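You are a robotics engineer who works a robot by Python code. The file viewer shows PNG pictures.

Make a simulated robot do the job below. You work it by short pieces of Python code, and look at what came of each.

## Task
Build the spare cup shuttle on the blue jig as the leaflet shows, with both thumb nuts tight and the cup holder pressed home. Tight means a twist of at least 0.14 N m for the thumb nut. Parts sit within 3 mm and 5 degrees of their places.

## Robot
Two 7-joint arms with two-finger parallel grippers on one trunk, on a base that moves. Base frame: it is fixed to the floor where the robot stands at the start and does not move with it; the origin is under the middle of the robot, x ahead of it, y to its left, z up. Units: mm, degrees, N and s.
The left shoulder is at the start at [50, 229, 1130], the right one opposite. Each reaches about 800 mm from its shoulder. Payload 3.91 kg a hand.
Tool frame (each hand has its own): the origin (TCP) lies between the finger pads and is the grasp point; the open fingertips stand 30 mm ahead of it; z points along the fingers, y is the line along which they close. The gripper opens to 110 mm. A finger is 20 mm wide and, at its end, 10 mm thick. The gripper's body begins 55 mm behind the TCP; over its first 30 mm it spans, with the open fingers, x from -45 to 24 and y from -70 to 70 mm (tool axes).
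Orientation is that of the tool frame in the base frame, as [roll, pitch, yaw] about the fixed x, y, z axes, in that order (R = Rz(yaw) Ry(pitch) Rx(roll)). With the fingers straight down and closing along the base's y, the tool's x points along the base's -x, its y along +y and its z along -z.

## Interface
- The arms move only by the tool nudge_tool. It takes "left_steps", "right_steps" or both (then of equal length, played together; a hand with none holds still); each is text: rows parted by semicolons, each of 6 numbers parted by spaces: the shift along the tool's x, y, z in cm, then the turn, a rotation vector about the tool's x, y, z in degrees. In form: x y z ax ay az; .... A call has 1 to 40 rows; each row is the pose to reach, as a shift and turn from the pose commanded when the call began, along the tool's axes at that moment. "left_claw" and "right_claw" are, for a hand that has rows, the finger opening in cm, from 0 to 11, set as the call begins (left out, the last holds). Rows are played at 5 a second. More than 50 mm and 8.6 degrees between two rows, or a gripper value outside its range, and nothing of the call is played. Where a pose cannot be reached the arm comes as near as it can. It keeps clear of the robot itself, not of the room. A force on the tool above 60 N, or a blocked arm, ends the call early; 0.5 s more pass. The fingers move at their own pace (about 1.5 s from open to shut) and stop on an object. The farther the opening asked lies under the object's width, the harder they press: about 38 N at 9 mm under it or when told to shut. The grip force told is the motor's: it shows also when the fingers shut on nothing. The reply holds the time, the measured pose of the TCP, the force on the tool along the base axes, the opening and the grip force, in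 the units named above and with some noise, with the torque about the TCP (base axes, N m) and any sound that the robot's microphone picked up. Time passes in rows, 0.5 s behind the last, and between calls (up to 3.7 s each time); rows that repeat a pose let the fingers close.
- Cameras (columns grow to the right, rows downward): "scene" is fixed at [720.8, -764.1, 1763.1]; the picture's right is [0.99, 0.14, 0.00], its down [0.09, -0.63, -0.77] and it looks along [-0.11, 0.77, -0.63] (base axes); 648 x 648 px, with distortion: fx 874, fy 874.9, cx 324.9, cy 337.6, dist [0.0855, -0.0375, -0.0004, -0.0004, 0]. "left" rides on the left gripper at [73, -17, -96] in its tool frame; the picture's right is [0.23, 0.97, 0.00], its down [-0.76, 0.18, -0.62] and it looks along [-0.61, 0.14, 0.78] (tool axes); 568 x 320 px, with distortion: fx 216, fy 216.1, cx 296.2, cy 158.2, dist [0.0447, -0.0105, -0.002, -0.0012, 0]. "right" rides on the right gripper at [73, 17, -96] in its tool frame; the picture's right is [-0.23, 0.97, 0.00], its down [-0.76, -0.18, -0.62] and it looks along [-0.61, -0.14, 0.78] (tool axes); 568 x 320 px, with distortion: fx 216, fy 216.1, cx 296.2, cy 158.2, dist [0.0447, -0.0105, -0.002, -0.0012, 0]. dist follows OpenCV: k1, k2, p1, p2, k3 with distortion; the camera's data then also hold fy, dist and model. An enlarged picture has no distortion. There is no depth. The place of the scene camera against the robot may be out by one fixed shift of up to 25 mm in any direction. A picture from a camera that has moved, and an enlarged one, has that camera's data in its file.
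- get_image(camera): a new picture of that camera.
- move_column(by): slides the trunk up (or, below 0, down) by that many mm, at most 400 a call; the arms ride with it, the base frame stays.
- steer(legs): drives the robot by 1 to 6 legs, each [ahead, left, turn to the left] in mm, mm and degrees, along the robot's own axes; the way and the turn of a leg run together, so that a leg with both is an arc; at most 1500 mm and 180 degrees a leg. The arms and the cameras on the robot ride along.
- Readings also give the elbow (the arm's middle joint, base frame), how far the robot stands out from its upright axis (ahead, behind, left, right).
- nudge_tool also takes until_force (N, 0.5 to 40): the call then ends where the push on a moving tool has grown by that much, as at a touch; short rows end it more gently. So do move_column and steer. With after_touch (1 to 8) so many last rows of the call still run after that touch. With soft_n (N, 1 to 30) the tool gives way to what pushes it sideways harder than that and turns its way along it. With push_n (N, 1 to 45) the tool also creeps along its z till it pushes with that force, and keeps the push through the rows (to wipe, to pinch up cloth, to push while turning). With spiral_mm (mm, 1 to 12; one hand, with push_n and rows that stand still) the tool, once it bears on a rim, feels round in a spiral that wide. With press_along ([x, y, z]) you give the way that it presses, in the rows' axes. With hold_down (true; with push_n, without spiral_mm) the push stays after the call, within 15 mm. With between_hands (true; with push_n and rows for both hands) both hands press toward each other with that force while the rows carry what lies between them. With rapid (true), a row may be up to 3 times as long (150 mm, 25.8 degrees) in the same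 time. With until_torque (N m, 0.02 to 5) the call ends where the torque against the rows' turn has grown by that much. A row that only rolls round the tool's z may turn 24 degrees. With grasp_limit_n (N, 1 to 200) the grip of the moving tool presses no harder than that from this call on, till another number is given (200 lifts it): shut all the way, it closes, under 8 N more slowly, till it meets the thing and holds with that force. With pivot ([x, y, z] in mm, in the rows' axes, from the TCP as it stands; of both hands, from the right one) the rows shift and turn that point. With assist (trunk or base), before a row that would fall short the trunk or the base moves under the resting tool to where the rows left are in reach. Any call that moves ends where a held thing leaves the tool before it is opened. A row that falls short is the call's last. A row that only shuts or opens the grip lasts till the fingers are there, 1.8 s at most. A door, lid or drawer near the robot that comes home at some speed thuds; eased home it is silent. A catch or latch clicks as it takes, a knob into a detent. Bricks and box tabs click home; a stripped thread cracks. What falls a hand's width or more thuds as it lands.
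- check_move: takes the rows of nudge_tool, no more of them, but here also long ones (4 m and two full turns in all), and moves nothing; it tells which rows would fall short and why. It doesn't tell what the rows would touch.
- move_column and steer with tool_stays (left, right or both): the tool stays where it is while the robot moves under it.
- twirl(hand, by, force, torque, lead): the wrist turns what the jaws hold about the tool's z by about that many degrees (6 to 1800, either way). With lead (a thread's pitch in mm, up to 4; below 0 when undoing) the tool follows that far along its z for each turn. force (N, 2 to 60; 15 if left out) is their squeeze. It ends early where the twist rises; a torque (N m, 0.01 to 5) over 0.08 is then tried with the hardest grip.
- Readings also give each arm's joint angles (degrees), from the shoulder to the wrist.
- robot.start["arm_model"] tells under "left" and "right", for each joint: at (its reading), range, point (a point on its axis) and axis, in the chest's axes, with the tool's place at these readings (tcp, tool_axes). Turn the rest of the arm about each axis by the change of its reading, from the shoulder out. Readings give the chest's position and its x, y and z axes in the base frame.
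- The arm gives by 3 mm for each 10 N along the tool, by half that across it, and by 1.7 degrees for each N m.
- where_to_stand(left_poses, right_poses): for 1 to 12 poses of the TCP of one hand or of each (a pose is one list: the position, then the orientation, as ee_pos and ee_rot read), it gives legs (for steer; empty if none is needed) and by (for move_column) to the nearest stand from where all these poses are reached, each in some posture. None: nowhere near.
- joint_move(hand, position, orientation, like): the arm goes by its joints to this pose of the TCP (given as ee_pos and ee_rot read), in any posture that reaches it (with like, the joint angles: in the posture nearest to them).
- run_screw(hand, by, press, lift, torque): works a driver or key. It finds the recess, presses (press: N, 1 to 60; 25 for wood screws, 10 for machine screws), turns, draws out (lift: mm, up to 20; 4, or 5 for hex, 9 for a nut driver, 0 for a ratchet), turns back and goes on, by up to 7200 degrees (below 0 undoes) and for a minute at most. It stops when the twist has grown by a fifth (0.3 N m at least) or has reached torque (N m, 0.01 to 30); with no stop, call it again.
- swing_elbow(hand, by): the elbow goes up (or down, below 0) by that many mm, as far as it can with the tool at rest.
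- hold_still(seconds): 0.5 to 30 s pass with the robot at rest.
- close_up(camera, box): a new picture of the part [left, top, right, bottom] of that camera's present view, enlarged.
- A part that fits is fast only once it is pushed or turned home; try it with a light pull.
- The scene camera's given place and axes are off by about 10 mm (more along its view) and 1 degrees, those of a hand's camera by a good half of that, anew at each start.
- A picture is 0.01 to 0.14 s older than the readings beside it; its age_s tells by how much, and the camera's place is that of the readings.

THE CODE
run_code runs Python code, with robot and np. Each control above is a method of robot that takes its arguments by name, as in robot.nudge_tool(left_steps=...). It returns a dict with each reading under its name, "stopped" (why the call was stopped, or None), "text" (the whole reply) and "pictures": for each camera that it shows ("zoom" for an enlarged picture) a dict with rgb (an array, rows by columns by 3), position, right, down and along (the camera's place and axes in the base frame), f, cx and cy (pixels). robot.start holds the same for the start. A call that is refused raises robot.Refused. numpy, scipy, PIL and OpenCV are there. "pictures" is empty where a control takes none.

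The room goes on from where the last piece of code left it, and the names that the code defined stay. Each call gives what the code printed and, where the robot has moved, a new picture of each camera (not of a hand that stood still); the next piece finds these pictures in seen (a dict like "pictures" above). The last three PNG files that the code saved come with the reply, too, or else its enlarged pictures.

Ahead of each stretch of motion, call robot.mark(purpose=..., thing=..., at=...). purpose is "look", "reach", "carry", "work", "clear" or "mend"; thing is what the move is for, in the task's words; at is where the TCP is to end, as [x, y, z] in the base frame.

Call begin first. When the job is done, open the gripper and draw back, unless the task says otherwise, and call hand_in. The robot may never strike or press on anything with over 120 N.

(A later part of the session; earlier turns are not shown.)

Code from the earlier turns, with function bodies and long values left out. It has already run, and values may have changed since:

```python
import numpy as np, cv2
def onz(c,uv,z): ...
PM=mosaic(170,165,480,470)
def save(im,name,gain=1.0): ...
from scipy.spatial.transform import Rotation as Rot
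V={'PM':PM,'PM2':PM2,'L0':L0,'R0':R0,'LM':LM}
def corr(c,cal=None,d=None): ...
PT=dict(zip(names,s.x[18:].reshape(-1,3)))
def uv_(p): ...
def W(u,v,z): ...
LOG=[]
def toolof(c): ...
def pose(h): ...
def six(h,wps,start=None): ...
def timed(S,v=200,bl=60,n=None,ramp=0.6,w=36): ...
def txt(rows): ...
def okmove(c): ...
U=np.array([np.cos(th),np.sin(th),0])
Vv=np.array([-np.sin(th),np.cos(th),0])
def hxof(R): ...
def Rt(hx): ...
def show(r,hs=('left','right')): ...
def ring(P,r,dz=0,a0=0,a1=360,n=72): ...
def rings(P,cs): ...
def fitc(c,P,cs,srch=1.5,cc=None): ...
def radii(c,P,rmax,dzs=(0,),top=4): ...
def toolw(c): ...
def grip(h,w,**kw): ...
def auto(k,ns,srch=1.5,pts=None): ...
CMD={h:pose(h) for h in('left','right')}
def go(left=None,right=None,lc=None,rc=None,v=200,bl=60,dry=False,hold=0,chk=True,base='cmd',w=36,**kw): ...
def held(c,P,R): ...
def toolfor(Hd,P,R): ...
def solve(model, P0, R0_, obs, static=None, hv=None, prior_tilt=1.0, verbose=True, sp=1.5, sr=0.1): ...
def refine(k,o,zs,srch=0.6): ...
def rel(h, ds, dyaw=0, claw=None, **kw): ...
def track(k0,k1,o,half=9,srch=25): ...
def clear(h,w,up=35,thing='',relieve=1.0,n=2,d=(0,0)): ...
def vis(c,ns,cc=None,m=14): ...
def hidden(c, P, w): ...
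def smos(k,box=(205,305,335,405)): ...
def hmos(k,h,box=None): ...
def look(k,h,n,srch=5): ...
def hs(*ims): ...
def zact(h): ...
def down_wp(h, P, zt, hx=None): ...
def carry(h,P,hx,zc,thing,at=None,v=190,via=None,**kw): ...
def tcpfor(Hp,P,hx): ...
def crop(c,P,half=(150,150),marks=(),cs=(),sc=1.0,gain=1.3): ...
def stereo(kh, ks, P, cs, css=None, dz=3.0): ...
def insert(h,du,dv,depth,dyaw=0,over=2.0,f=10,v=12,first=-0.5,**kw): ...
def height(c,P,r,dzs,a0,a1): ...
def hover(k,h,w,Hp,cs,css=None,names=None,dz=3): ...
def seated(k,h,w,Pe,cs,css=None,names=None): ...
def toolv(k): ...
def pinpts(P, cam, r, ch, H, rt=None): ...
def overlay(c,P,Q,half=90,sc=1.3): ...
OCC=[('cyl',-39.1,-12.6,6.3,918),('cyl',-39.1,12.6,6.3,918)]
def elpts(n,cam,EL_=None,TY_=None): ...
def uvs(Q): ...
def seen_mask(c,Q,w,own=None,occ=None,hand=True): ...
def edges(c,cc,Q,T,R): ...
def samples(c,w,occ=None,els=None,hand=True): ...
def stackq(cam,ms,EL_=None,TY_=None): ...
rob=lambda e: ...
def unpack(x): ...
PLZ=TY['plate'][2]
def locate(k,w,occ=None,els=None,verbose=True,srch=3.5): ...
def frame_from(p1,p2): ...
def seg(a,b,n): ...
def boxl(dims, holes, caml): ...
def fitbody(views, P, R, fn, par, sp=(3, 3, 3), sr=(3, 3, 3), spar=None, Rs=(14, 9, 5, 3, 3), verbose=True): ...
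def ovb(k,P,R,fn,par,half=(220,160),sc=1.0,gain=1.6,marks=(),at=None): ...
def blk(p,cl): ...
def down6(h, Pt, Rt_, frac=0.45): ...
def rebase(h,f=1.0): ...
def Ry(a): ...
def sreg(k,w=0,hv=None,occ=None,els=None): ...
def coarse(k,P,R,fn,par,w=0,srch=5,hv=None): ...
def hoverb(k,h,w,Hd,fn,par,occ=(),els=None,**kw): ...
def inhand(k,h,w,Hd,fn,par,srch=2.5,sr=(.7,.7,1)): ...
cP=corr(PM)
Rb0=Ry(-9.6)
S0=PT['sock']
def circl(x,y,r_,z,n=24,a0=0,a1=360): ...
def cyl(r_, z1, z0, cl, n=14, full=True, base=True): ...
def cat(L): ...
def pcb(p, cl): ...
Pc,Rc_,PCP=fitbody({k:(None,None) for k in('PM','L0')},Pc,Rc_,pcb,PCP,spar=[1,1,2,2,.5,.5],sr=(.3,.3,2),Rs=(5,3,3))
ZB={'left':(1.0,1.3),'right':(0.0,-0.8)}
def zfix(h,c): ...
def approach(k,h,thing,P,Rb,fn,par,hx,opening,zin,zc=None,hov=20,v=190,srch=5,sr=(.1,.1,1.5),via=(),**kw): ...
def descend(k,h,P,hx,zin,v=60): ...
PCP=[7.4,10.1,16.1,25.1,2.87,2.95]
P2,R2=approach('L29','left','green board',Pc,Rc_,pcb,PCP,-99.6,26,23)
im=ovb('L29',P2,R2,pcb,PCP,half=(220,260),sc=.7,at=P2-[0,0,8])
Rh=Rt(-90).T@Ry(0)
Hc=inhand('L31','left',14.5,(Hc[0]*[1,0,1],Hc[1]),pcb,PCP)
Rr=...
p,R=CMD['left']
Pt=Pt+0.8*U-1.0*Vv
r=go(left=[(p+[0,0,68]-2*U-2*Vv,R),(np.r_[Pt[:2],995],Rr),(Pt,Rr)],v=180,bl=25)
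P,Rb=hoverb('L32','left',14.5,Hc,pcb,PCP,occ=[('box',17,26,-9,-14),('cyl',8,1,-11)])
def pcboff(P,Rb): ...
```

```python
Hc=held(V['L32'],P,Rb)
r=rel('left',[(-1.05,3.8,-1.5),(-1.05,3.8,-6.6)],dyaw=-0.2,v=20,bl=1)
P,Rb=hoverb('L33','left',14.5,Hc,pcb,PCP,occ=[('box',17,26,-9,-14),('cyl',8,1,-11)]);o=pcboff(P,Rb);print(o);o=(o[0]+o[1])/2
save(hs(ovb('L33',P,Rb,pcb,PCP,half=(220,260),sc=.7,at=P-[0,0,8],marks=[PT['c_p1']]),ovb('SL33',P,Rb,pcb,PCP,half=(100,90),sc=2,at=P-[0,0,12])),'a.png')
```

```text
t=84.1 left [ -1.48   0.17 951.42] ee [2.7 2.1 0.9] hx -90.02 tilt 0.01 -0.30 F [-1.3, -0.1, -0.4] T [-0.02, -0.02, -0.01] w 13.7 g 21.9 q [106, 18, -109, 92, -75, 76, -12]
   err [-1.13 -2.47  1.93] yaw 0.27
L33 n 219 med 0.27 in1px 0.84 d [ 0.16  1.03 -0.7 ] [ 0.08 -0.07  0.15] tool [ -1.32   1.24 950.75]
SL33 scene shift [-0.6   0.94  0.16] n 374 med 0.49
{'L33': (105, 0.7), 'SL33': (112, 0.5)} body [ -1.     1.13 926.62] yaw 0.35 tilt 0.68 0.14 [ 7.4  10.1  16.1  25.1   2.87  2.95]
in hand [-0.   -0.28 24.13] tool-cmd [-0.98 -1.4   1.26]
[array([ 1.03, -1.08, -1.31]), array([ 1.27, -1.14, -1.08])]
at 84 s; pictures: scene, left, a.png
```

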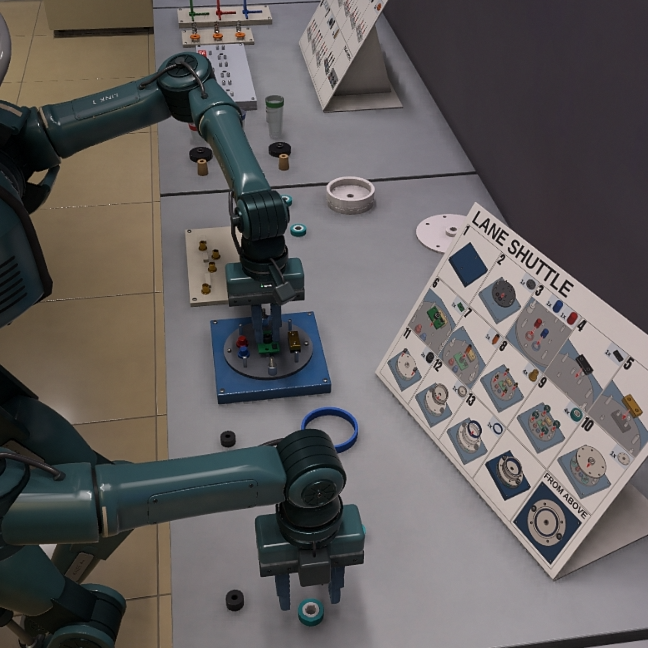

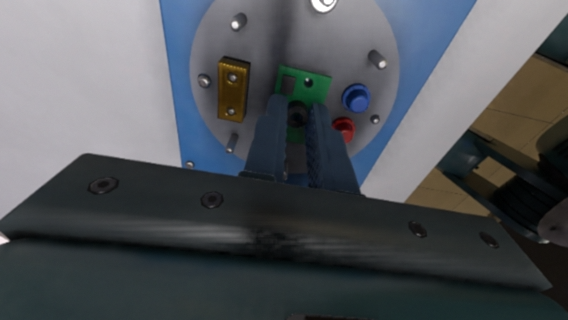

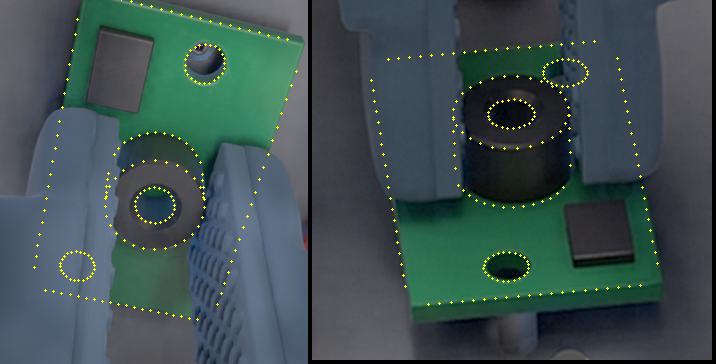

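```python
r=rel('left',[(1.05,-1.0,-0.3),(1.05,-1.0,-10.8)],dyaw=-0.3,v=8,bl=0.7,soft_n=2.0,until_force=16)
P,Rb=hoverb('L34','left',14.5,Hc,pcb,PCP,occ=[('box',17,26,-9,-14),('cyl',8,1,-11)]);o=pcboff(P,Rb);print(o,'socket top over plate',P[2]-PLZ)
save(hs(ovb('L34',P,Rb,pcb,PCP,half=(220,260),sc=.7,at=P-[0,0,8]),ovb('SL34',P,Rb,pcb,PCP,half=(100,90),sc=2,at=P-[0,0,12])),'a.png')
```

```text
t=86.5 left [  1.04   0.79 941.5 ] ee [ 0.1 -0.9  1.4] hx -90.57 tilt 0.17 -0.35 F [-0.2, 0.5, 2.6] T [0.06, -0.05, -0.04] w 13.7 g 22.2 q [105, 18, -109, 92, -76, 75, -12]
   err [ 0.34 -0.84  2.82] yaw 0.01
L34 n 231 med 0.29 in1px 0.81 d [-0.95 -0.26 -0.05] [ 0.08 -0.05  0.22] tool [ -0.03   0.57 941.5 ]
SL34 scene shift [-0.61  0.93  0.17] n 365 med 0.48
{'L34': (87, 0.46), 'SL34': (97, 0.27)} body [  0.21   0.52 917.19] yaw -0.13 tilt 0.28 0.08 [ 7.4  10.1  16.1  25.1   2.87  2.95]
in hand [-0.07 -0.14 24.31] tool-cmd [-1.07 -0.22 -0.01]
[array([-0.11, -0.5 ,  8.16]), array([-0.19, -0.47,  8.27])] socket top over plate 12.5525462217729
at 87 s; pictures: scene, left, a.png
```

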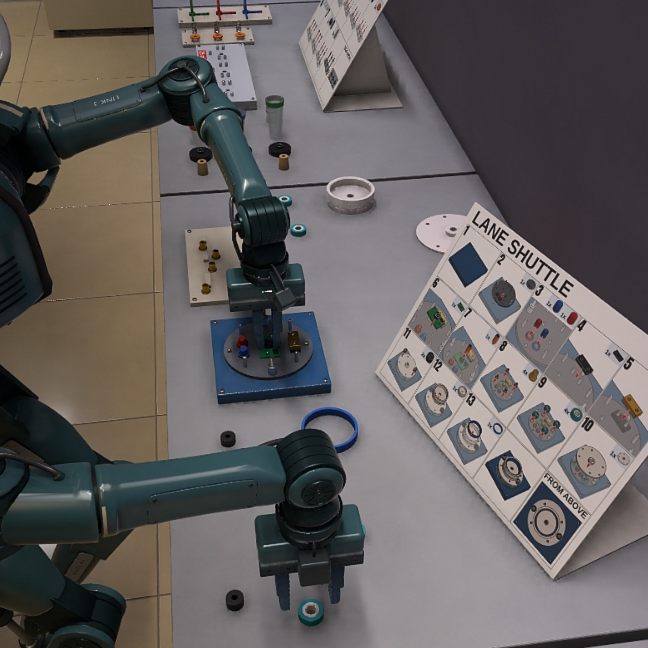

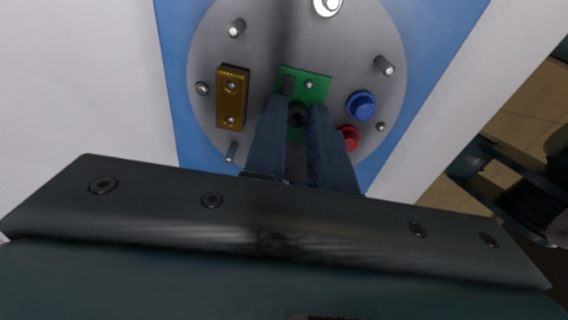

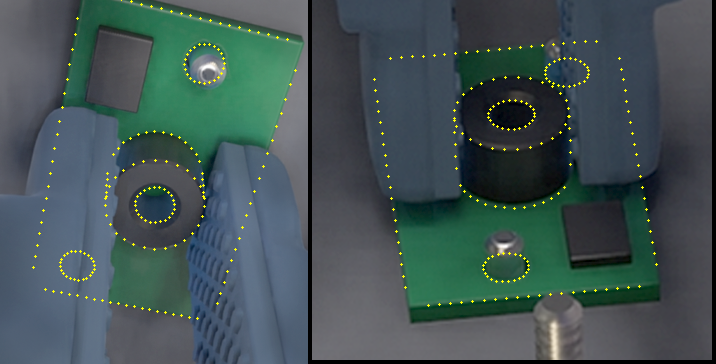

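```python
r=clear('left',20,up=45,thing='green board',relieve=1.0)
hmos('L35','left',[130,0,470,190]);smos('SL35');OCC+=[('box',0,0,16.6,25.6,908),('cyl',0,0,7.9,918)]
locate('L35',20);sreg('SL35',20,'L35')
PS,RS,_=fitbody({'L35':(20,'L35'),'SL35':(20,'L35')},W(0,0,917.3),Ry(0),pcb,PCP,sp=(.5,.5,1),sr=(.5,.5,1),Rs=(6,4,3))
def coil(p,cl): return cat([circl(0,0,p[2],0)]+cyl(p[0],-p[3],-p[1],cl,full=False))
Pk,Rk,COP=fitbody({k:(None,None) for k in('PM','L0','L1','L2')},PT['coil']+[0,0,.3],Ry(0),coil,[6,21.5,4.3,1.3],spar=[.5,2,.5,.5],sr=(.2,.2,.01),Rs=(8,5,3,3))
P2,R2=approach('L36','left','orange coil',Pk,Ry(0),coil,COP,-90,24,19,sr=(.1,.1,.01))
save(hs(ovb('L35',PS,RS,pcb,PCP,half=(200,200),sc=.7,at=PS-[0,0,8]),ovb('L36',P2,R2,coil,COP,half=(160,160),sc=.9,at=P2-[0,0,10])),'a.png')
```

```text
t=88.5 left [  1.02   1.49 986.23] ee [-0.5 -0.5  0.8] hx -90.43 tilt 0.19 -0.33 F [0.6, 0.2, -1.1] T [-0.02, -0.04, 0.0] w 19.9 g 0.1 q [109, 19, -106, 91, -72, 80, -14]
L35 n 233 med 0.26 in1px 0.88 d [-1.01  0.03 -0.24] [ 0.   -0.02  0.07] tool [ -0.03   1.5  985.98]
SL35 scene shift [-0.62  0.93  0.15] n 418 med 0.48
{'L35': (147, 0.48), 'SL35': (170, 0.27)} body [  0.19   0.44 917.29] yaw -0.18 tilt -0.16 0.20 [ 7.4  10.1  16.1  25.1   2.87  2.95]
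{'PM': (62, 0.51), 'L0': (62, 0.49), 'L1': (61, 0.25), 'L2': (62, 0.26)} body [  5.05 357.6  910.63] yaw 0.00 tilt 0.03 -0.01 [ 5.8  21.09  4.29  1.54]
t=91.4 left [  3.88 359.03 961.42] ee [-0.6 -1.3  0.8] hx -90.10 tilt -0.15 -0.02 F [-1.0, 0.0, 0.4] T [-0.01, 0.02, 0.02] w 23.9 g 0.1 q [116, 75, -116, 106, -84, 87, -52]
   err [-1.17  1.43  0.78] yaw -0.10
{'L36': (62, 0.79)} body [  6.42 357.78 910.64] yaw -0.00 tilt 0.00 0.02 [ 5.8  21.09  4.29  1.54]
vs model [1.37 0.18 0.01]
at 91 s; pictures: scene, left, a.png
```

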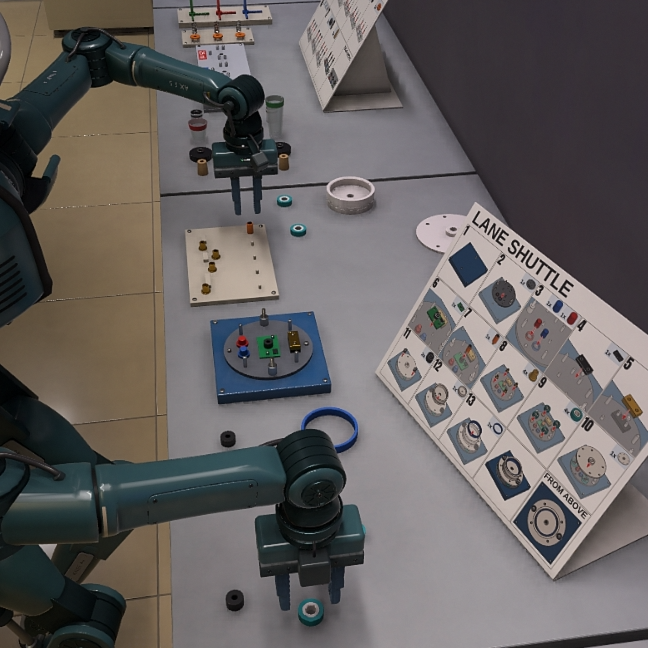

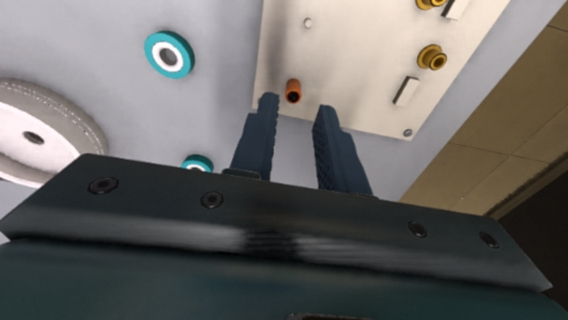

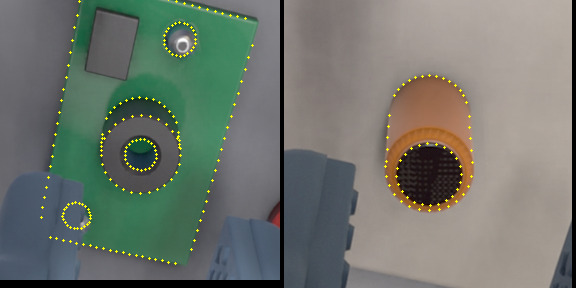

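```python
r=descend('L36','left',P2,-90,19)
r=grip('left',6);assert 10<r['left_width']<12.5
Hk=inhand('L37','left',11,(np.array([0,0,19.5]),Rh),coil,COP,sr=(.5,.5,.01))
def carry2(h,P,R2,zc,thing,at=None,v=190,slow=8,vs=22,via=(),**kw):
    # a flowing carry whose last millimetres straight down are slow
    p,R=CMD[h];robot.mark(purpose='carry',thing=thing,at=np.round(P if at is None else at).tolist())
    R2=Rt(R2) if np.isscalar(R2) else R2
    S=six(h,[(np.r_[p[:2],zc],R)]+list(via)+[(np.r_[P[:2],zc],R2),(P+[0,0,slow*0.7],R2)],CMD[h]);E=six(h,[(P,R2)],CMD[h])[1]
    rows=timed(S,v,28,w=40);n=max(1,int(round(slow*0.7/vs/0.2)))
    rows=np.vstack([rows[:-1],[rows[-2]+(E-rows[-2])*f for f in (1-(1-np.arange(1,n+2)/(n+1))**1.6)]])
    a={h+'_steps':txt(rows)};c=robot.check_move(**a);assert okmove(c),c['text']
    r=robot.nudge_tool(**a,**kw);show(r,[h]);CMD[h]=(P,R2);return r
Pt=tcpfor(Hk[0],PS+[0,0,30+6],-90)
r=carry2('left',Pt,-90,1008,'orange coil',at=Pt-[0,0,15],slow=12)
P,Rb=hoverb('L38','left',11,Hk,coil,COP,occ=[('cyl',6.5,1,-30)],sr=(.7,.7,.01));print('offset',uv_(PS)-uv_(P))
save(hs(ovb('L38',P,Rb,coil,COP,half=(160,200),sc=.9,at=P-[0,0,18],marks=[PS]),ovb('SL38',P,Rb,coil,COP,half=(70,90),sc=2.3,at=P-[0,0,20],marks=[PS],gain=1.9)),'a.png')
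```

```text
t=92.8 left [  5.93 356.47 928.22] ee [ 0.7 -0.3 -0.4] hx -90.05 tilt 0.02 -0.06 F [0.0, -0.6, 0.0] T [-0.02, 0.02, -0.03] w 23.9 g 0.2 q [111, 74, -117, 106, -86, 82, -52]
   err [-1.65  0.12  0.1 ] yaw -0.05
t=93.6 left [  5.94 356.46 928.31] ee [ 0.6 -0.3 -0.4] hx -90.05 tilt 0.03 -0.07 F [-0.9, -0.5, 0.4] T [0.0, 0.0, 0.02] w 11.0 g 17.8 q [111, 74, -117, 106, -86, 82, -52]
L37 in hand [-1.58  0.1  19.28] [ 0.2  -0.01  0.  ]
t=97.3 left [  1.07  -0.85 970.67] ee [-1.2 -0.1  0.4] hx -89.98 tilt -0.15 0.02 F [1.0, -0.6, -0.2] T [-0.04, -0.01, -0.01] w 11.0 g 18.1 q [108, 18, -108, 91, -73, 78, -13]
L38 n 243 med 0.28 in1px 0.89 d [-0.85 -0.19 -0.31] [ 0.05 -0.04  0.12] tool [  0.18  -1.02 970.38]
SL38 scene shift [-0.62  0.94  0.15] n 380 med 0.49
{'L38': (24, 0.21), 'SL38': (31, 0.5)} body [  0.42  -0.46 952.86] yaw 0.14 tilt -0.12 -0.37 [ 5.8  21.09  4.29  1.54]
in hand [-0.54 -0.27 17.52] tool-cmd [-0.11  0.12 -2.18]
offset [ -0.23   0.9  -35.57]
at 97 s; pictures: scene, left, a.png
```

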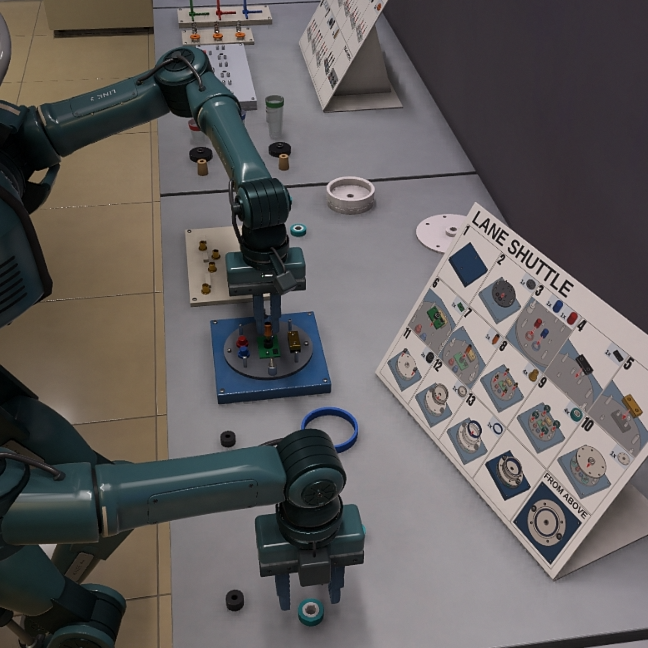

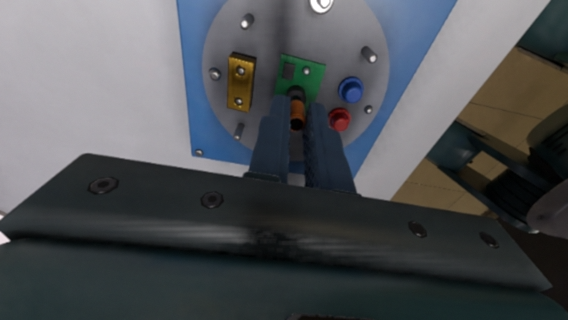

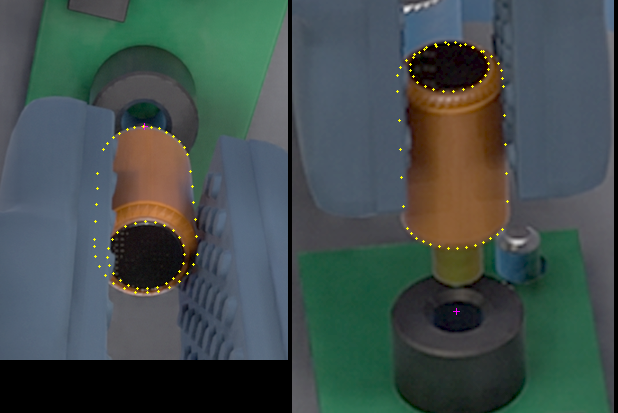

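```python
Hk=held(V['L38'],P,Rb)
def ins(h,du,dv,depth,dyaw=0,over=2.0,f=16,v=9,first=-1.0,soft=2.0):
    return rel(h,[(du,dv,first),(du,dv,-depth-over)],dyaw=dyaw,v=v,bl=0.7,soft_n=soft,until_force=f)
r=ins('left',-0.2,0.7,14.5,v=10)
P,Rb=hoverb('L39','left',11,Hk,coil,COP,occ=[('cyl',6.5,1,-30)],sr=(.7,.7,.01));print('offset',uv_(PS)-uv_(P))
save(hs(ovb('L39',P,Rb,coil,COP,half=(160,160),sc=.9,at=P-[0,0,14]),ovb('SL39',P,Rb,coil,COP,half=(70,70),sc=2.3,at=P-[0,0,16],gain=1.9)),'a.png')
```

```text
heard: snap
t=99.9 left [  1.39  -1.39 959.22] ee [-0.7 -1.  -0. ] hx -90.03 tilt 0.01 -0.06 F [0.8, -0.5, 3.2] T [-0.04, 0.0, 0.02] w 11.0 g 18.4 q [106, 18, -108, 91, -74, 77, -12]
   err [ 1.3  -0.95  3.15] yaw -0.03
L39 n 246 med 0.28 in1px 0.83 d [-1.5   0.63 -1.5 ] [ 0.03 -0.05  0.2 ] tool [ -0.25  -0.79 957.72]
SL39 scene shift [-0.6   0.87  0.18] n 373 med 0.46
{'L39': (23, 0.4), 'SL39': (33, 0.26)} body [ -0.15   0.4  939.02] yaw 0.17 tilt -0.08 -0.03 [ 5.8  21.09  4.29  1.54]
in hand [-1.21 -0.08 18.7 ] tool-cmd [-1.64  0.6  -1.5 ]
offset [  0.35   0.04 -21.73]
at 100 s; pictures: scene, left, a.png
```

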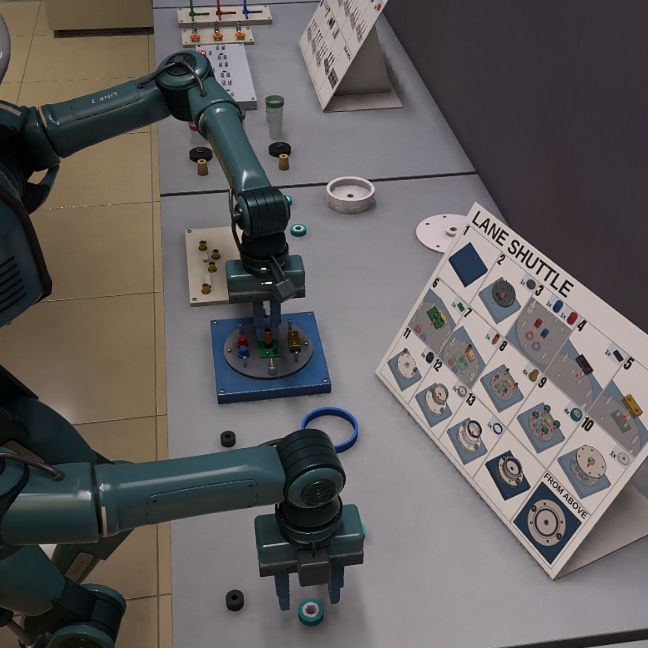

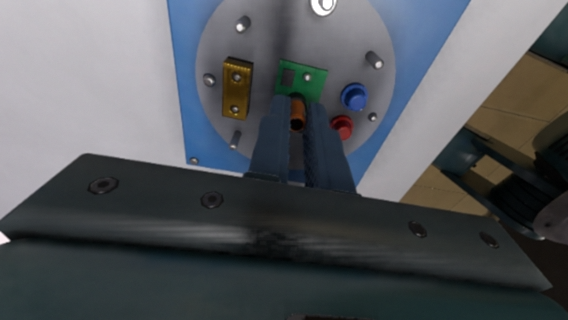

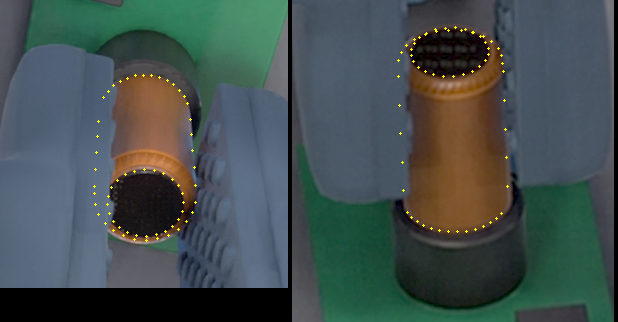

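```python
r=clear('left',18,up=38,thing='orange coil',relieve=1.0)
OCC.append(('cyl',0,0,6.3,939.5))
def bush(p,cl):
    # p: r, height, flange r, flange h, bore r
    a=np.degrees(np.arctan2(cl[1],cl[0]))
    return cat([circl(0,0,p[4],-0.5)]+cyl(p[0],-0.5,-p[1]+p[3],cl,full=False,base=False)+[circl(0,0,p[2],-p[1],16,a-80,a+80)])
Pb,_,BUP=fitbody({k:(None,None) for k in('PM','L0','L1')},PT['bu3']+[0,0,.3],Ry(0),bush,[5.4,15.3,7.8,2,3.15],spar=[.5,1,.5,.01,.3],sr=(.1,.1,.01),Rs=(6,4,3,3))
BZ=Pb[2]-PT['bu3'][2]
P2,R2=approach('L40','left','brass bush',PT['bu4']+[0,0,BZ],Ry(0),bush,BUP,-90,24,23,sr=(.1,.1,.01))
save(hs(ovb('PM',Pb,Ry(0),bush,BUP,half=(50,50),sc=2.8,at=Pb-[0,0,8]),ovb('L40',P2,R2,bush,BUP,half=(200,160),sc=.9,at=P2-[0,0,8])),'a.png')
```

```text
t=102.0 left [  0.96  -0.43 996.01] ee [-0.6 -0.8  1.7] hx -90.05 tilt -0.03 0.00 F [0.6, 0.5, -0.6] T [-0.03, -0.01, 0.04] w 17.7 g 0.1 q [110, 18, -106, 90, -71, 81, -13]
{'PM': (55, 0.54), 'L0': (64, 0.51), 'L1': (64, 0.27)} body [-63.52 284.19 904.37] yaw 0.00 tilt -0.00 0.01 [ 5.37 15.36  7.37  2.    3.12]
t=105.1 left [-87.06 317.15 954.  ] ee [ 0.8 -0.5 -0.5] hx -90.00 tilt -0.09 -0.09 F [0.4, 0.9, -0.1] T [-0.01, 0.02, 0.0] w 23.9 g 0.0 q [115, 84, -114, 128, -87, 89, -37]
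   err [-1.74  1.74 -0.36] yaw -0.00
{'L40': (57, 0.66)} body [-84.41 315.89 904.37] yaw 0.00 tilt -0.01 0.02 [ 5.37 15.36  7.37  2.    3.12]
vs model [0.91 0.48 0.  ]
at 105 s; pictures: scene, left, a.png
```

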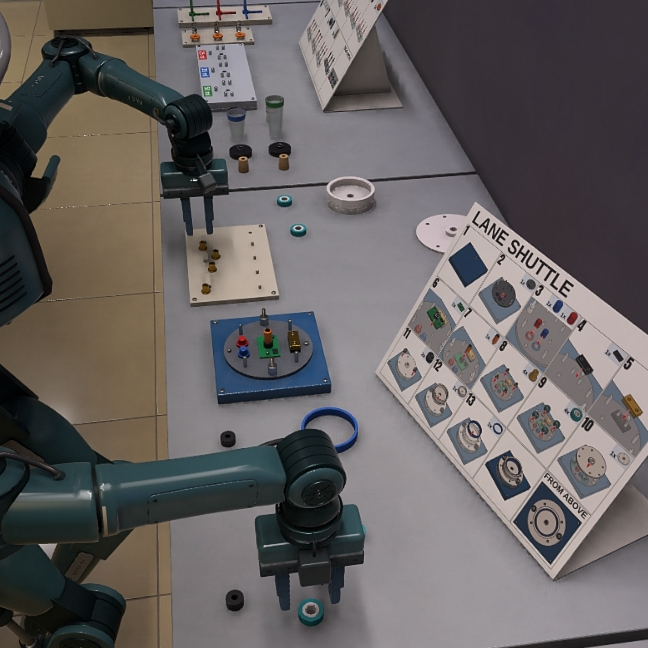

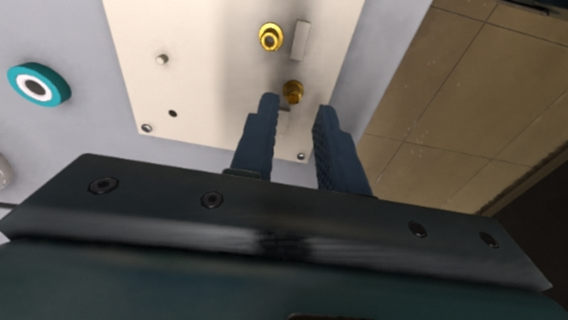

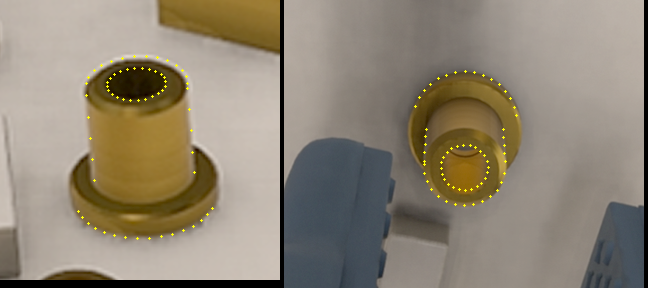

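```python
def bush(p,cl):
    # p: r, height, flange r, outer chamfer, bore r, bore chamfer, flange top
    a=np.degrees(np.arctan2(cl[1],cl[0]))
    return cat([circl(0,0,p[4],-p[5])]+cyl(p[0],-p[3],-p[1]+3,cl,full=False,base=False)+[circl(0,0,p[2],-p[1],16,a-75,a+75),circl(0,0,p[2],-p[6],5,a+95,a+125),circl(0,0,p[2],-p[6],5,a-125,a-95)])
c=V['L40'];d0=c['d'].copy();c['d']=d0-np.r_[P2-(PT['bu4']+[0,0,BZ]),0,0,0]
Pb,_,BUP=fitbody({k:(None,None) for k in('PM','L0','L1','L40')},PT['bu4']+[0,0,BZ],Ry(0),bush,[5.4,15.0,7.6,1.0,3.15,0.7,13],sp=(1,1,.05),spar=[.5,1,.5,.5,.3,.5,.5],sr=(.1,.1,.01),Rs=(5,4,3,3));c['d']=d0
P2,R2,_=fitbody({'L40':(24,'L40')},P2,Ry(0),bush,BUP,sp=(2,2,.05),sr=(.1,.1,.01),Rs=(5,4,3))
im=ovb('L40',P2,R2,bush,BUP,half=(100,120),sc=1.3,at=P2-[0,0,8])
r=descend('L40','left',P2,-90,23)
r=grip('left',5);assert 9.3<r['left_width']<11.5
def zin_of(h,ztop):
    r=[x for x in LOG if h+'_ee_pos' in x][-1];p=pose(h)[0];return p[2]+ZB[h][0]+0.5*(r[h+'_ee_pos'][2]-p[2]-ZB[h][1])-ztop
def inhand(k,h,w,Hd,fn,par,srch=2.5,sr=(.5,.5,.01),sz=0.2):
    hmos(k,h,[190,30,410,170]);p,R=toolof(V[k]);Rb=R@Hd[1]
    P,Rb,_=fitbody({k:(w,k)},coarse(k,p+R@Hd[0],Rb,fn,par,w,srch,k),Rb,fn,par,sp=(1.5,1.5,sz),sr=sr,Rs=(6,4,3),verbose=False);H=held(V[k],P,Rb)
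    print(k,'in hand',H[0],np.degrees(Rot.from_matrix(H[1]@Hd[1].T).as_rotvec()));return H
Hb=inhand('L41','left',10.5,(np.array([0,0,zin_of('left',P2[2])]),Rh),bush,BUP)
Pt=tcpfor(Hb[0],PT['c_C']+[0,0,15.3+6],-90)
r=carry2('left',Pt,-90,998,'brass bush',at=Pt-[0,0,24],slow=12)
P,Rb=hoverb('L42','left',10.5,Hb,bush,BUP,occ=[('cyl',8.2,1,-16)],sr=(.5,.5,.01));print('offset',uv_(PT['c_C'])-uv_(P))
save(hs(im,ovb('L42',P,Rb,bush,BUP,half=(130,160),sc=1,at=P-[0,0,12],marks=[PT['c_C']]),ovb('SL42',P,Rb,bush,BUP,half=(55,64),sc=2.5,at=P-[0,0,14],marks=[PT['c_C']],gain=1.9)),'a.png')
```

```text
{'PM': (72, 0.5), 'L0': (74, 0.29), 'L1': (74, 0.5), 'L40': (74, 0.52)} body [-85.36 315.5  904.38] yaw 0.00 tilt 0.02 -0.00 [ 5.48 14.97  7.74  1.05  3.26  0.04 12.58]
{'L40': (69, 0.44)} body [-84.47 316.02 904.37] yaw -0.00 tilt 0.02 0.00 [ 5.48 14.97  7.74  1.05  3.26  0.04 12.58]
t=106.7 left [-83.79 315.74 926.88] ee [-1.2 -1.2  1. ] hx -89.99 tilt 0.05 -0.17 F [-0.4, 0.7, -0.6] T [-0.01, 0.02, -0.02] w 23.9 g 0.0 q [111, 83, -116, 128, -91, 85, -37]
   err [-1.06  1.46 -0.76] yaw 0.01
t=107.5 left [-83.93 315.75 926.87] ee [-1.1 -1.2  1. ] hx -89.98 tilt 0.03 -0.17 F [0.1, 0.3, -0.3] T [0.0, 0.0, -0.02] w 10.0 g 22.0 q [111, 83, -116, 128, -91, 85, -37]
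L41 in hand [-0.75 -0.07 23.35] [-0.04  0.09 -0.  ]
t=111.0 left [ 39.68  40.23 967.03] ee [-0.6 -1.6 -0.7] hx -89.98 tilt -0.21 0.13 F [1.1, -0.5, -0.5] T [-0.03, -0.02, 0.0] w 9.9 g 21.8 q [107, 23, -109, 87, -74, 79, -21]
L42 n 194 med 0.25 in1px 0.84 d [-1.5  -0.3  -1.06] [ 0.06 -0.02  0.15] tool [ 38.07  39.98 966.02]
SL42 scene shift [-0.63  0.89  0.17] n 418 med 0.48
{'L42': (22, 0.36), 'SL42': (28, 1.04)} body [ 38.2   40.26 943.85] yaw 0.17 tilt 0.18 -0.37 [ 5.48 14.97  7.74  1.05  3.26  0.04 12.58]
in hand [-0.21 -0.2  22.17] tool-cmd [-0.85  1.55 -2.83]
offset [  0.78  -1.09 -19.65]
at 111 s; pictures: scene, left, a.png
```

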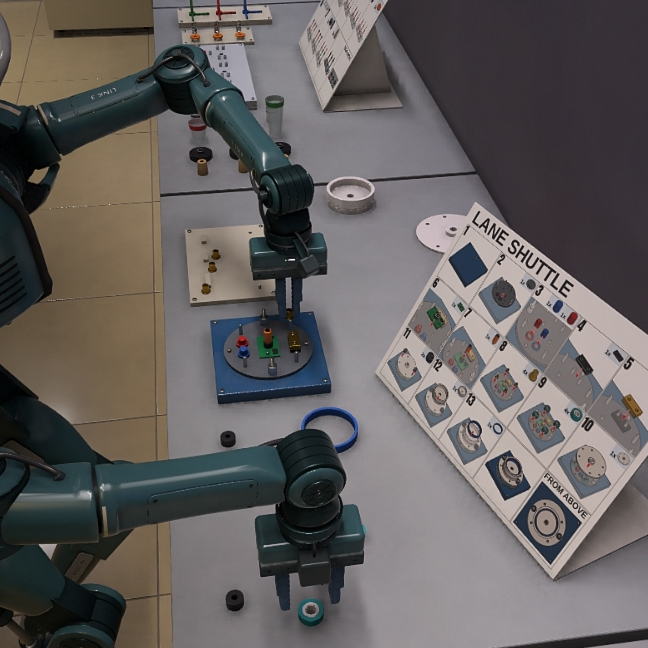

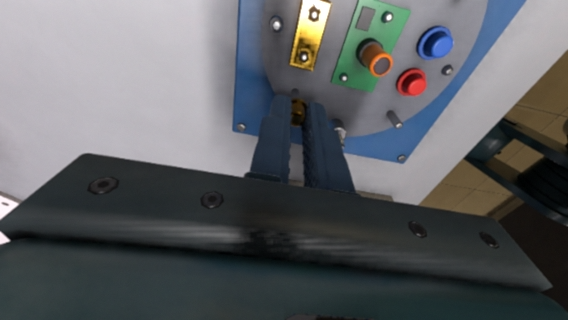

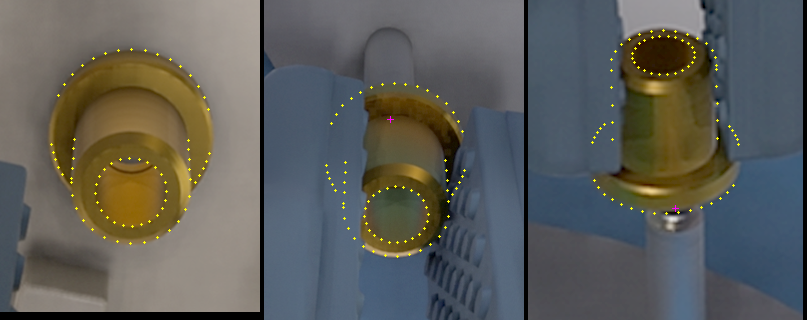

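```python
Hb=held(V['L42'],P,Rb)
r=ins('left',0.75,-1.15,24.0,v=13)
P,Rb=hoverb('L43','left',10.5,Hb,bush,BUP,occ=[('cyl',8.2,1,-16)],sr=(.5,.5,.01));print('offset',uv_(PT['c_C'])-uv_(P),'top over plate',P[2]-PLZ)
save(hs(ovb('L43',P,Rb,bush,BUP,half=(130,130),sc=1,at=P-[0,0,6]),ovb('SL43',P,Rb,bush,BUP,half=(55,52),sc=2.5,at=P-[0,0,6],gain=1.9)),'a.png')
```

```text
t=113.9 left [ 38.85  38.18 942.35] ee [2.3 0.5 1.3] hx -89.85 tilt -0.15 0.16 F [-1.5, 1.5, 5.0] T [0.0, 0.03, 0.02] w 9.9 g 22.1 q [104, 22, -110, 87, -76, 77, -21]
   err [-0.81  0.9  -0.5 ] yaw 0.15
L43 n 174 med 0.29 in1px 0.87 d [ 0.05  0.58 -0.04] [ 0.   -0.02 -0.03] tool [ 38.97  38.76 942.3 ]
SL43 scene shift [-0.64  0.75  0.09] n 404 med 0.49
{'L43': (10, 0.1), 'SL43': (16, 1.1)} body [ 39.14  39.19 919.82] yaw 0.13 tilt 0.15 -0.29 [ 5.48 14.97  7.74  1.05  3.26  0.04 12.58]
in hand [-0.37 -0.23 22.48] tool-cmd [ 0.12  0.59 -0.05]
offset [-0.16 -0.01  4.38] top over plate 15.187012280333647
at 114 s; pictures: scene, left, a.png
```

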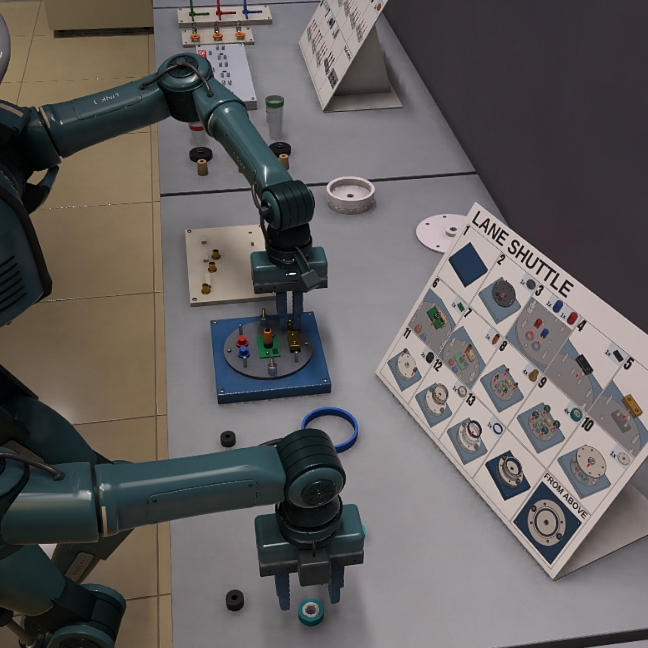

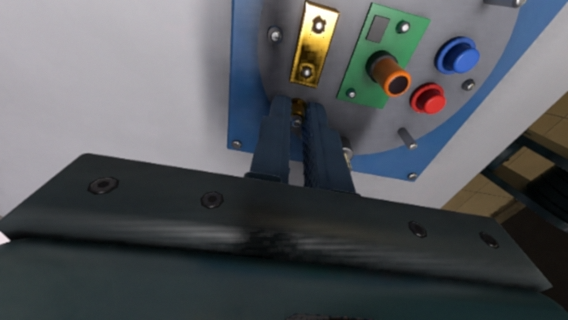

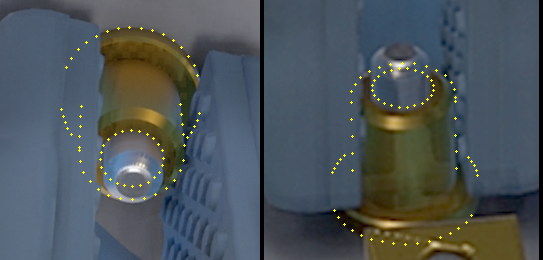

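```python
import inspect
_sm=seen_mask
def seen_mask(c,Q,w,own=None,occ=None,hand=True):
    return _sm(c,Q,w+2.0,own,occ,hand)
NV=[43]
def nk(h):
    NV[0]+=1
    for k in [k for k in V if 'G' in V[k]][:-8]: V[k].pop('G')
    return h[0].upper()+str(NV[0])
def fetch(h,thing,Pw,fn,par,hx,opening,zin,close,wr,zc=None,**kw):
    k=nk(h);P2,R2=approach(k,h,thing,Pw,Ry(0),fn,par,hx,opening,zin,zc=zc,sr=(.1,.1,.01),**kw);assert np.linalg.norm(P2-Pw)<4
    descend(k,h,P2,hx,zin);r=grip(h,close);w=r[h+'_width'];assert wr[0]<w<wr[1]
    return inhand(nk(h),h,w,(np.array([0,0,zin_of(h,P2[2])]),Rt(hx).T@Ry(0)),fn,par),w
def bring(h,thing,Hd,w,tip,fn,par,H,rad,hx,seat,zc=998,gap=6,bias=(0,0),els=None,**kw):
    Pt=tcpfor(Hd[0],tip+[0,0,H+gap],hx)
    carry2(h,Pt+bias[0]*U+bias[1]*Vv,hx,zc,thing,at=Pt-[0,0,tip[2]+H+gap-seat],slow=12,**kw);k=nk(h)
    P,Rb=hoverb(k,h,w,(Hd[0],Rt(hx).T@Ry(0)),fn,par,occ=[('cyl',rad,1,-H-1)],sr=(.5,.5,.01),els=els);o=uv_(tip)-uv_(P);print('offset',o)
    return k,P,Rb,o
def pic(k,P,Rb,fn,par,dz=8,hh=130,hsz=55,marks=()): return hs(ovb(k,P,Rb,fn,par,half=(hh,hh*1.1),sc=130/hh,at=P-[0,0,dz],marks=marks),ovb('S'+k,P,Rb,fn,par,half=(hsz,hsz*1.1),sc=130/hsz,at=P-[0,0,dz],gain=1.9,marks=marks))
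def seatit(h,k,P,Rb,o,w,tip,fn,par,H,rad,seat,v=13,els=None,gain=0.95,**kw):
    Hd=held(V[k],P,Rb);r=ins(h,o[0]*gain,o[1]*gain,P[2]-seat,v=v,**kw);k=nk(h)
    P,Rb=hoverb(k,h,w,Hd,fn,par,occ=[('cyl',rad,1,-H-1)],sr=(.5,.5,.01),els=els);o=uv_(tip)-uv_(P);print('offset',o[:2],'above seat %.2f'%(P[2]-seat))
    return k,P,Rb,o,r
def dobush(src,ax):
    global ST
    Hb,w=fetch('left','brass bush',PT[src]+[0,0,BZ],bush,BUP,-90,24,23,5,(9.3,11.5))
    k,P,Rb,o=bring('left','brass bush',Hb,w,PT[ax],bush,BUP,15.3,8.2,-90,919.8,gap=7,bias=(0.5,-0.8));im=pic(k,P,Rb,bush,BUP,12,marks=[PT[ax]]);save(im,'a.png');ST=(k,P,Rb,o,w)
    assert np.hypot(*o[:2])<2.6
    k,P,Rb,o,r=seatit('left',k,P,Rb,o,w,PT[ax],bush,BUP,15.3,8.2,919.8);save(hs(im,pic(k,P,Rb,bush,BUP,6)),'a.png');ST=(k,P,Rb,o,w)
    assert abs(P[2]-919.8)<1.0 and np.hypot(*o[:2])<1
    clear('left',17,up=50,thing='brass bush',relieve=1.5);OCC.append(('cyl',*uv_(PT[ax])[:2],8.3,907.5));OCC.append(('cyl',*uv_(PT[ax])[:2],6,920.3))
clear('left',17,up=50,thing='brass bush',relieve=1.5);OCC.append(('cyl',39,39,8.3,907.5));OCC.append(('cyl',39,39,6,920.3))
dobush('bu3','c_D')
```

```text
t=116.4 left [ 39.21  39.88 989.83] ee [ 1.2 -0.9  1.4] hx -89.95 tilt -0.18 0.21 F [0.2, 0.8, 0.7] T [0.02, 0.04, -0.01] w 16.9 g 0.1 q [108, 23, -107, 87, -72, 82, -22]
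t=119.0 left [-62.74 283.53 952.5 ] ee [ 0.1 -1.3  1.8] hx -89.92 tilt 0.02 -0.07 F [-0.2, -0.6, 0.1] T [0.04, -0.04, -0.01] w 24.1 g 0.0 q [115, 74, -116, 124, -85, 85, -33]
   err [ 0.81 -0.59 -1.87] yaw 0.08
{'L44': (74, 0.26)} body [-62.83 284.56 904.37] yaw -0.00 tilt 0.01 0.00 [ 5.48 14.97  7.74  1.05  3.26  0.04 12.58]
vs model [0.72 0.45 0.  ]
t=120.5 left [-62.39 285.96 926.88] ee [ 0.7 -2.   2.1] hx -89.95 tilt 0.01 -0.01 F [0.6, -0.2, -0.8] T [0.01, -0.02, 0.01] w 24.1 g 0.0 q [112, 74, -117, 124, -89, 82, -33]
   err [ 1.26  0.81 -1.11] yaw 0.05
t=121.6 left [-62.4  285.97 926.79] ee [ 0.7 -1.9  2. ] hx -89.96 tilt 0.00 -0.01 F [0.0, -0.5, 0.0] T [-0.01, 0.02, -0.01] w 10.4 g 21.8 q [112, 74, -117, 124, -89, 82, -33]
L45 in hand [ 0.95 -0.23 23.76] [-0.22  0.08 -0.  ]
t=125.1 left [ 38.18 -38.32 970.54] ee [ 1.6 -1.5 -0. ] hx -89.92 tilt 0.01 -0.05 F [0.8, -0.7, 0.3] T [0.03, 0.04, -0.01] w 10.4 g 21.8 q [105, 9, -107, 75, -72, 80, -20]
L46 n 202 med 0.49 in1px 0.80 d [-0.16 -0.16 -1.75] [ 0.08 -0.04  0.01] tool [ 38.11 -38.38 968.84]
SL46 scene shift [-0.67  0.73  0.09] n 363 med 0.48
{'L46': (32, 0.24), 'SL46': (44, 0.51)} body [ 38.37 -39.27 945.  ] yaw 0.09 tilt 0.10 -0.08 [ 5.48 14.97  7.74  1.05  3.26  0.04 12.58]
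in hand [ 0.9  -0.23 23.84] tool-cmd [-1.3   0.44 -1.41]
offset [  0.77   0.29 -20.8 ]
t=128.2 left [ 39.14 -38.8  944.09] ee [-0.1 -0.6  1.2] hx -89.95 tilt 0.12 -0.13 F [-0.3, 0.2, 4.8] T [0.01, 0.0, -0.06] w 10.4 g 22.0 q [102, 9, -108, 75, -74, 78, -19]
   err [-1.   -0.25  1.04] yaw 0.05
L47 n 168 med 0.52 in1px 0.73 d [-0.5   0.1  -0.61] [ 0.08  0.01 -0.02] tool [ 38.68 -38.55 943.57]
SL47 scene shift [-0.69  0.84  0.24] n 293 med 0.46
{'L47': (22, 0.18), 'SL47': (28, 0.45)} body [ 39.01 -39.65 920.03] yaw 0.03 tilt 0.00 -0.19 [ 5.48 14.97  7.74  1.05  3.26  0.04 12.58]
in hand [ 1.08 -0.27 23.55] tool-cmd [-0.46  0.24 -0.52]
offset [0.13 0.67] above seat 0.23
t=130.6 left [ 38.   -37.7  993.82] ee [ 0.1 -1.7  0.7] hx -89.93 tilt -0.04 -0.08 F [-0.4, -0.1, -0.2] T [0.01, 0.01, 0.0] w 17.0 g 0.0 q [107, 9, -105, 75, -71, 83, -20]
at 131 s; pictures: scene, left, a.png
```

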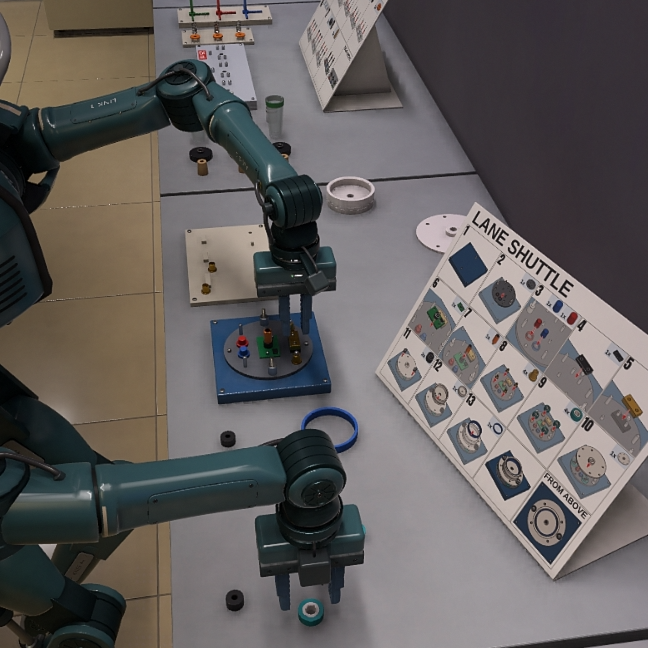

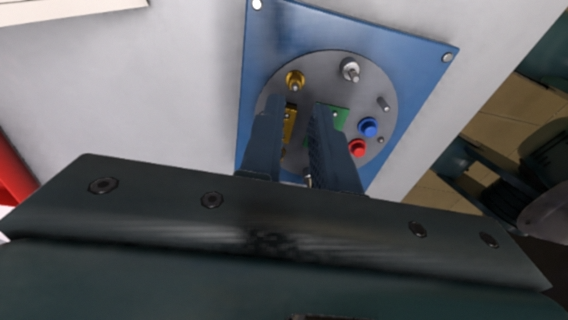

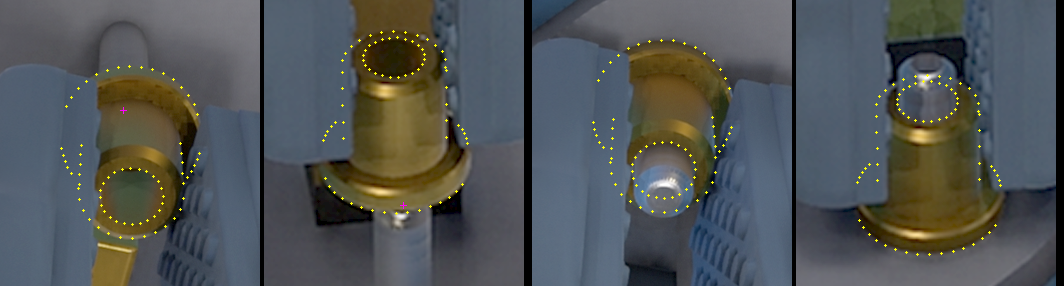

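```python
BUP[1]=14.5
dobush('bu2','c_A')
```

```text
t=133.5 left [-71.66 244.06 955.51] ee [ 0.9 -1.1  0.3] hx -89.91 tilt -0.01 -0.07 F [0.8, 1.3, -0.1] T [-0.05, 0.02, 0.02] w 24.1 g 0.0 q [114, 68, -114, 127, -84, 83, -24]
   err [ 0.77 -1.03  1.14] yaw 0.09
{'L48': (73, 0.7)} body [-71.09 246.74 904.37] yaw -0.00 tilt 0.02 0.02 [ 5.48 14.5   7.74  1.05  3.26  0.04 12.58]
vs model [1.34 1.64 0.01]
t=135.1 left [-70.96 248.07 926.05] ee [ 1.1 -1.4 -0.3] hx -89.91 tilt -0.02 -0.05 F [0.0, -0.2, 0.1] T [-0.01, 0.02, 0.01] w 24.1 g 0.1 q [113, 68, -119, 127, -88, 79, -25]
   err [0.9  0.3  0.32] yaw 0.09
t=135.9 left [-71.01 247.97 926.25] ee [ 1.2 -1.4 -0.4] hx -89.91 tilt -0.04 -0.05 F [0.1, 0.7, 0.1] T [-0.01, 0.0, 0.0] w 10.2 g 22.1 q [113, 68, -119, 127, -88, 79, -25]
L49 in hand [ 1.79 -0.16 22.02] [-0.05  0.38  0.  ]
t=139.4 left [-38.79 -37.13 965.16] ee [-0.3 -1.   0.5] hx -89.88 tilt 0.03 -0.02 F [0.5, -0.1, -0.1] T [0.01, 0.03, -0.02] w 10.2 g 21.4 q [108, 12, -107, 94, -73, 77, -4]
L50 n 168 med 0.51 in1px 0.79 d [-0.77 -1.01  0.17] [0.02 0.09 0.15] tool [-39.85 -38.1  965.4 ]
SL50 scene shift [-0.62  0.85  0.17] n 299 med 0.48
{'L50': (29, 0.51), 'SL50': (44, 0.38)} body [-39.77 -39.6  942.81] yaw 0.26 tilt -0.02 0.33 [ 5.48 14.5   7.74  1.05  3.26  0.04 12.58]
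in hand [ 1.51 -0.09 22.59] tool-cmd [-1.13  0.03 -3.11]
offset [  0.71   0.48 -18.61]
t=142.2 left [-38.29 -37.19 942.72] ee [ 0.3 -0.6  0.1] hx -89.86 tilt 0.01 -0.14 F [0.5, 1.2, 4.0] T [0.03, 0.04, 0.0] w 10.2 g 21.9 q [105, 12, -108, 94, -76, 74, -4]
   err [-0.25  0.48 -0.78] yaw 0.14
L51 n 135 med 0.58 in1px 0.71 d [-0.77 -0.85 -0.69] [0.07 0.06 0.17] tool [-39.31 -37.93 942.14]
SL51 scene shift [-0.58  0.9   0.18] n 215 med 0.44
{'L51': (18, 0.25), 'SL51': (26, 0.25)} body [-39.18 -39.48 919.58] yaw 0.31 tilt -0.15 0.62 [ 5.48 14.5   7.74  1.05  3.26  0.04 12.58]
in hand [ 1.53 -0.14 22.57] tool-cmd [-1.02 -0.75 -0.58]
offset [0.12 0.36] above seat -0.22
t=144.6 left [-38.76 -37.25 991.46] ee [-1.3 -1.6  0.5] hx -90.03 tilt 0.02 -0.03 F [0.3, -0.3, 0.1] T [0.01, 0.0, 0.01] w 17.2 g 0.1 q [109, 13, -104, 93, -71, 80, -5]
at 145 s; pictures: scene, left, a.png
```

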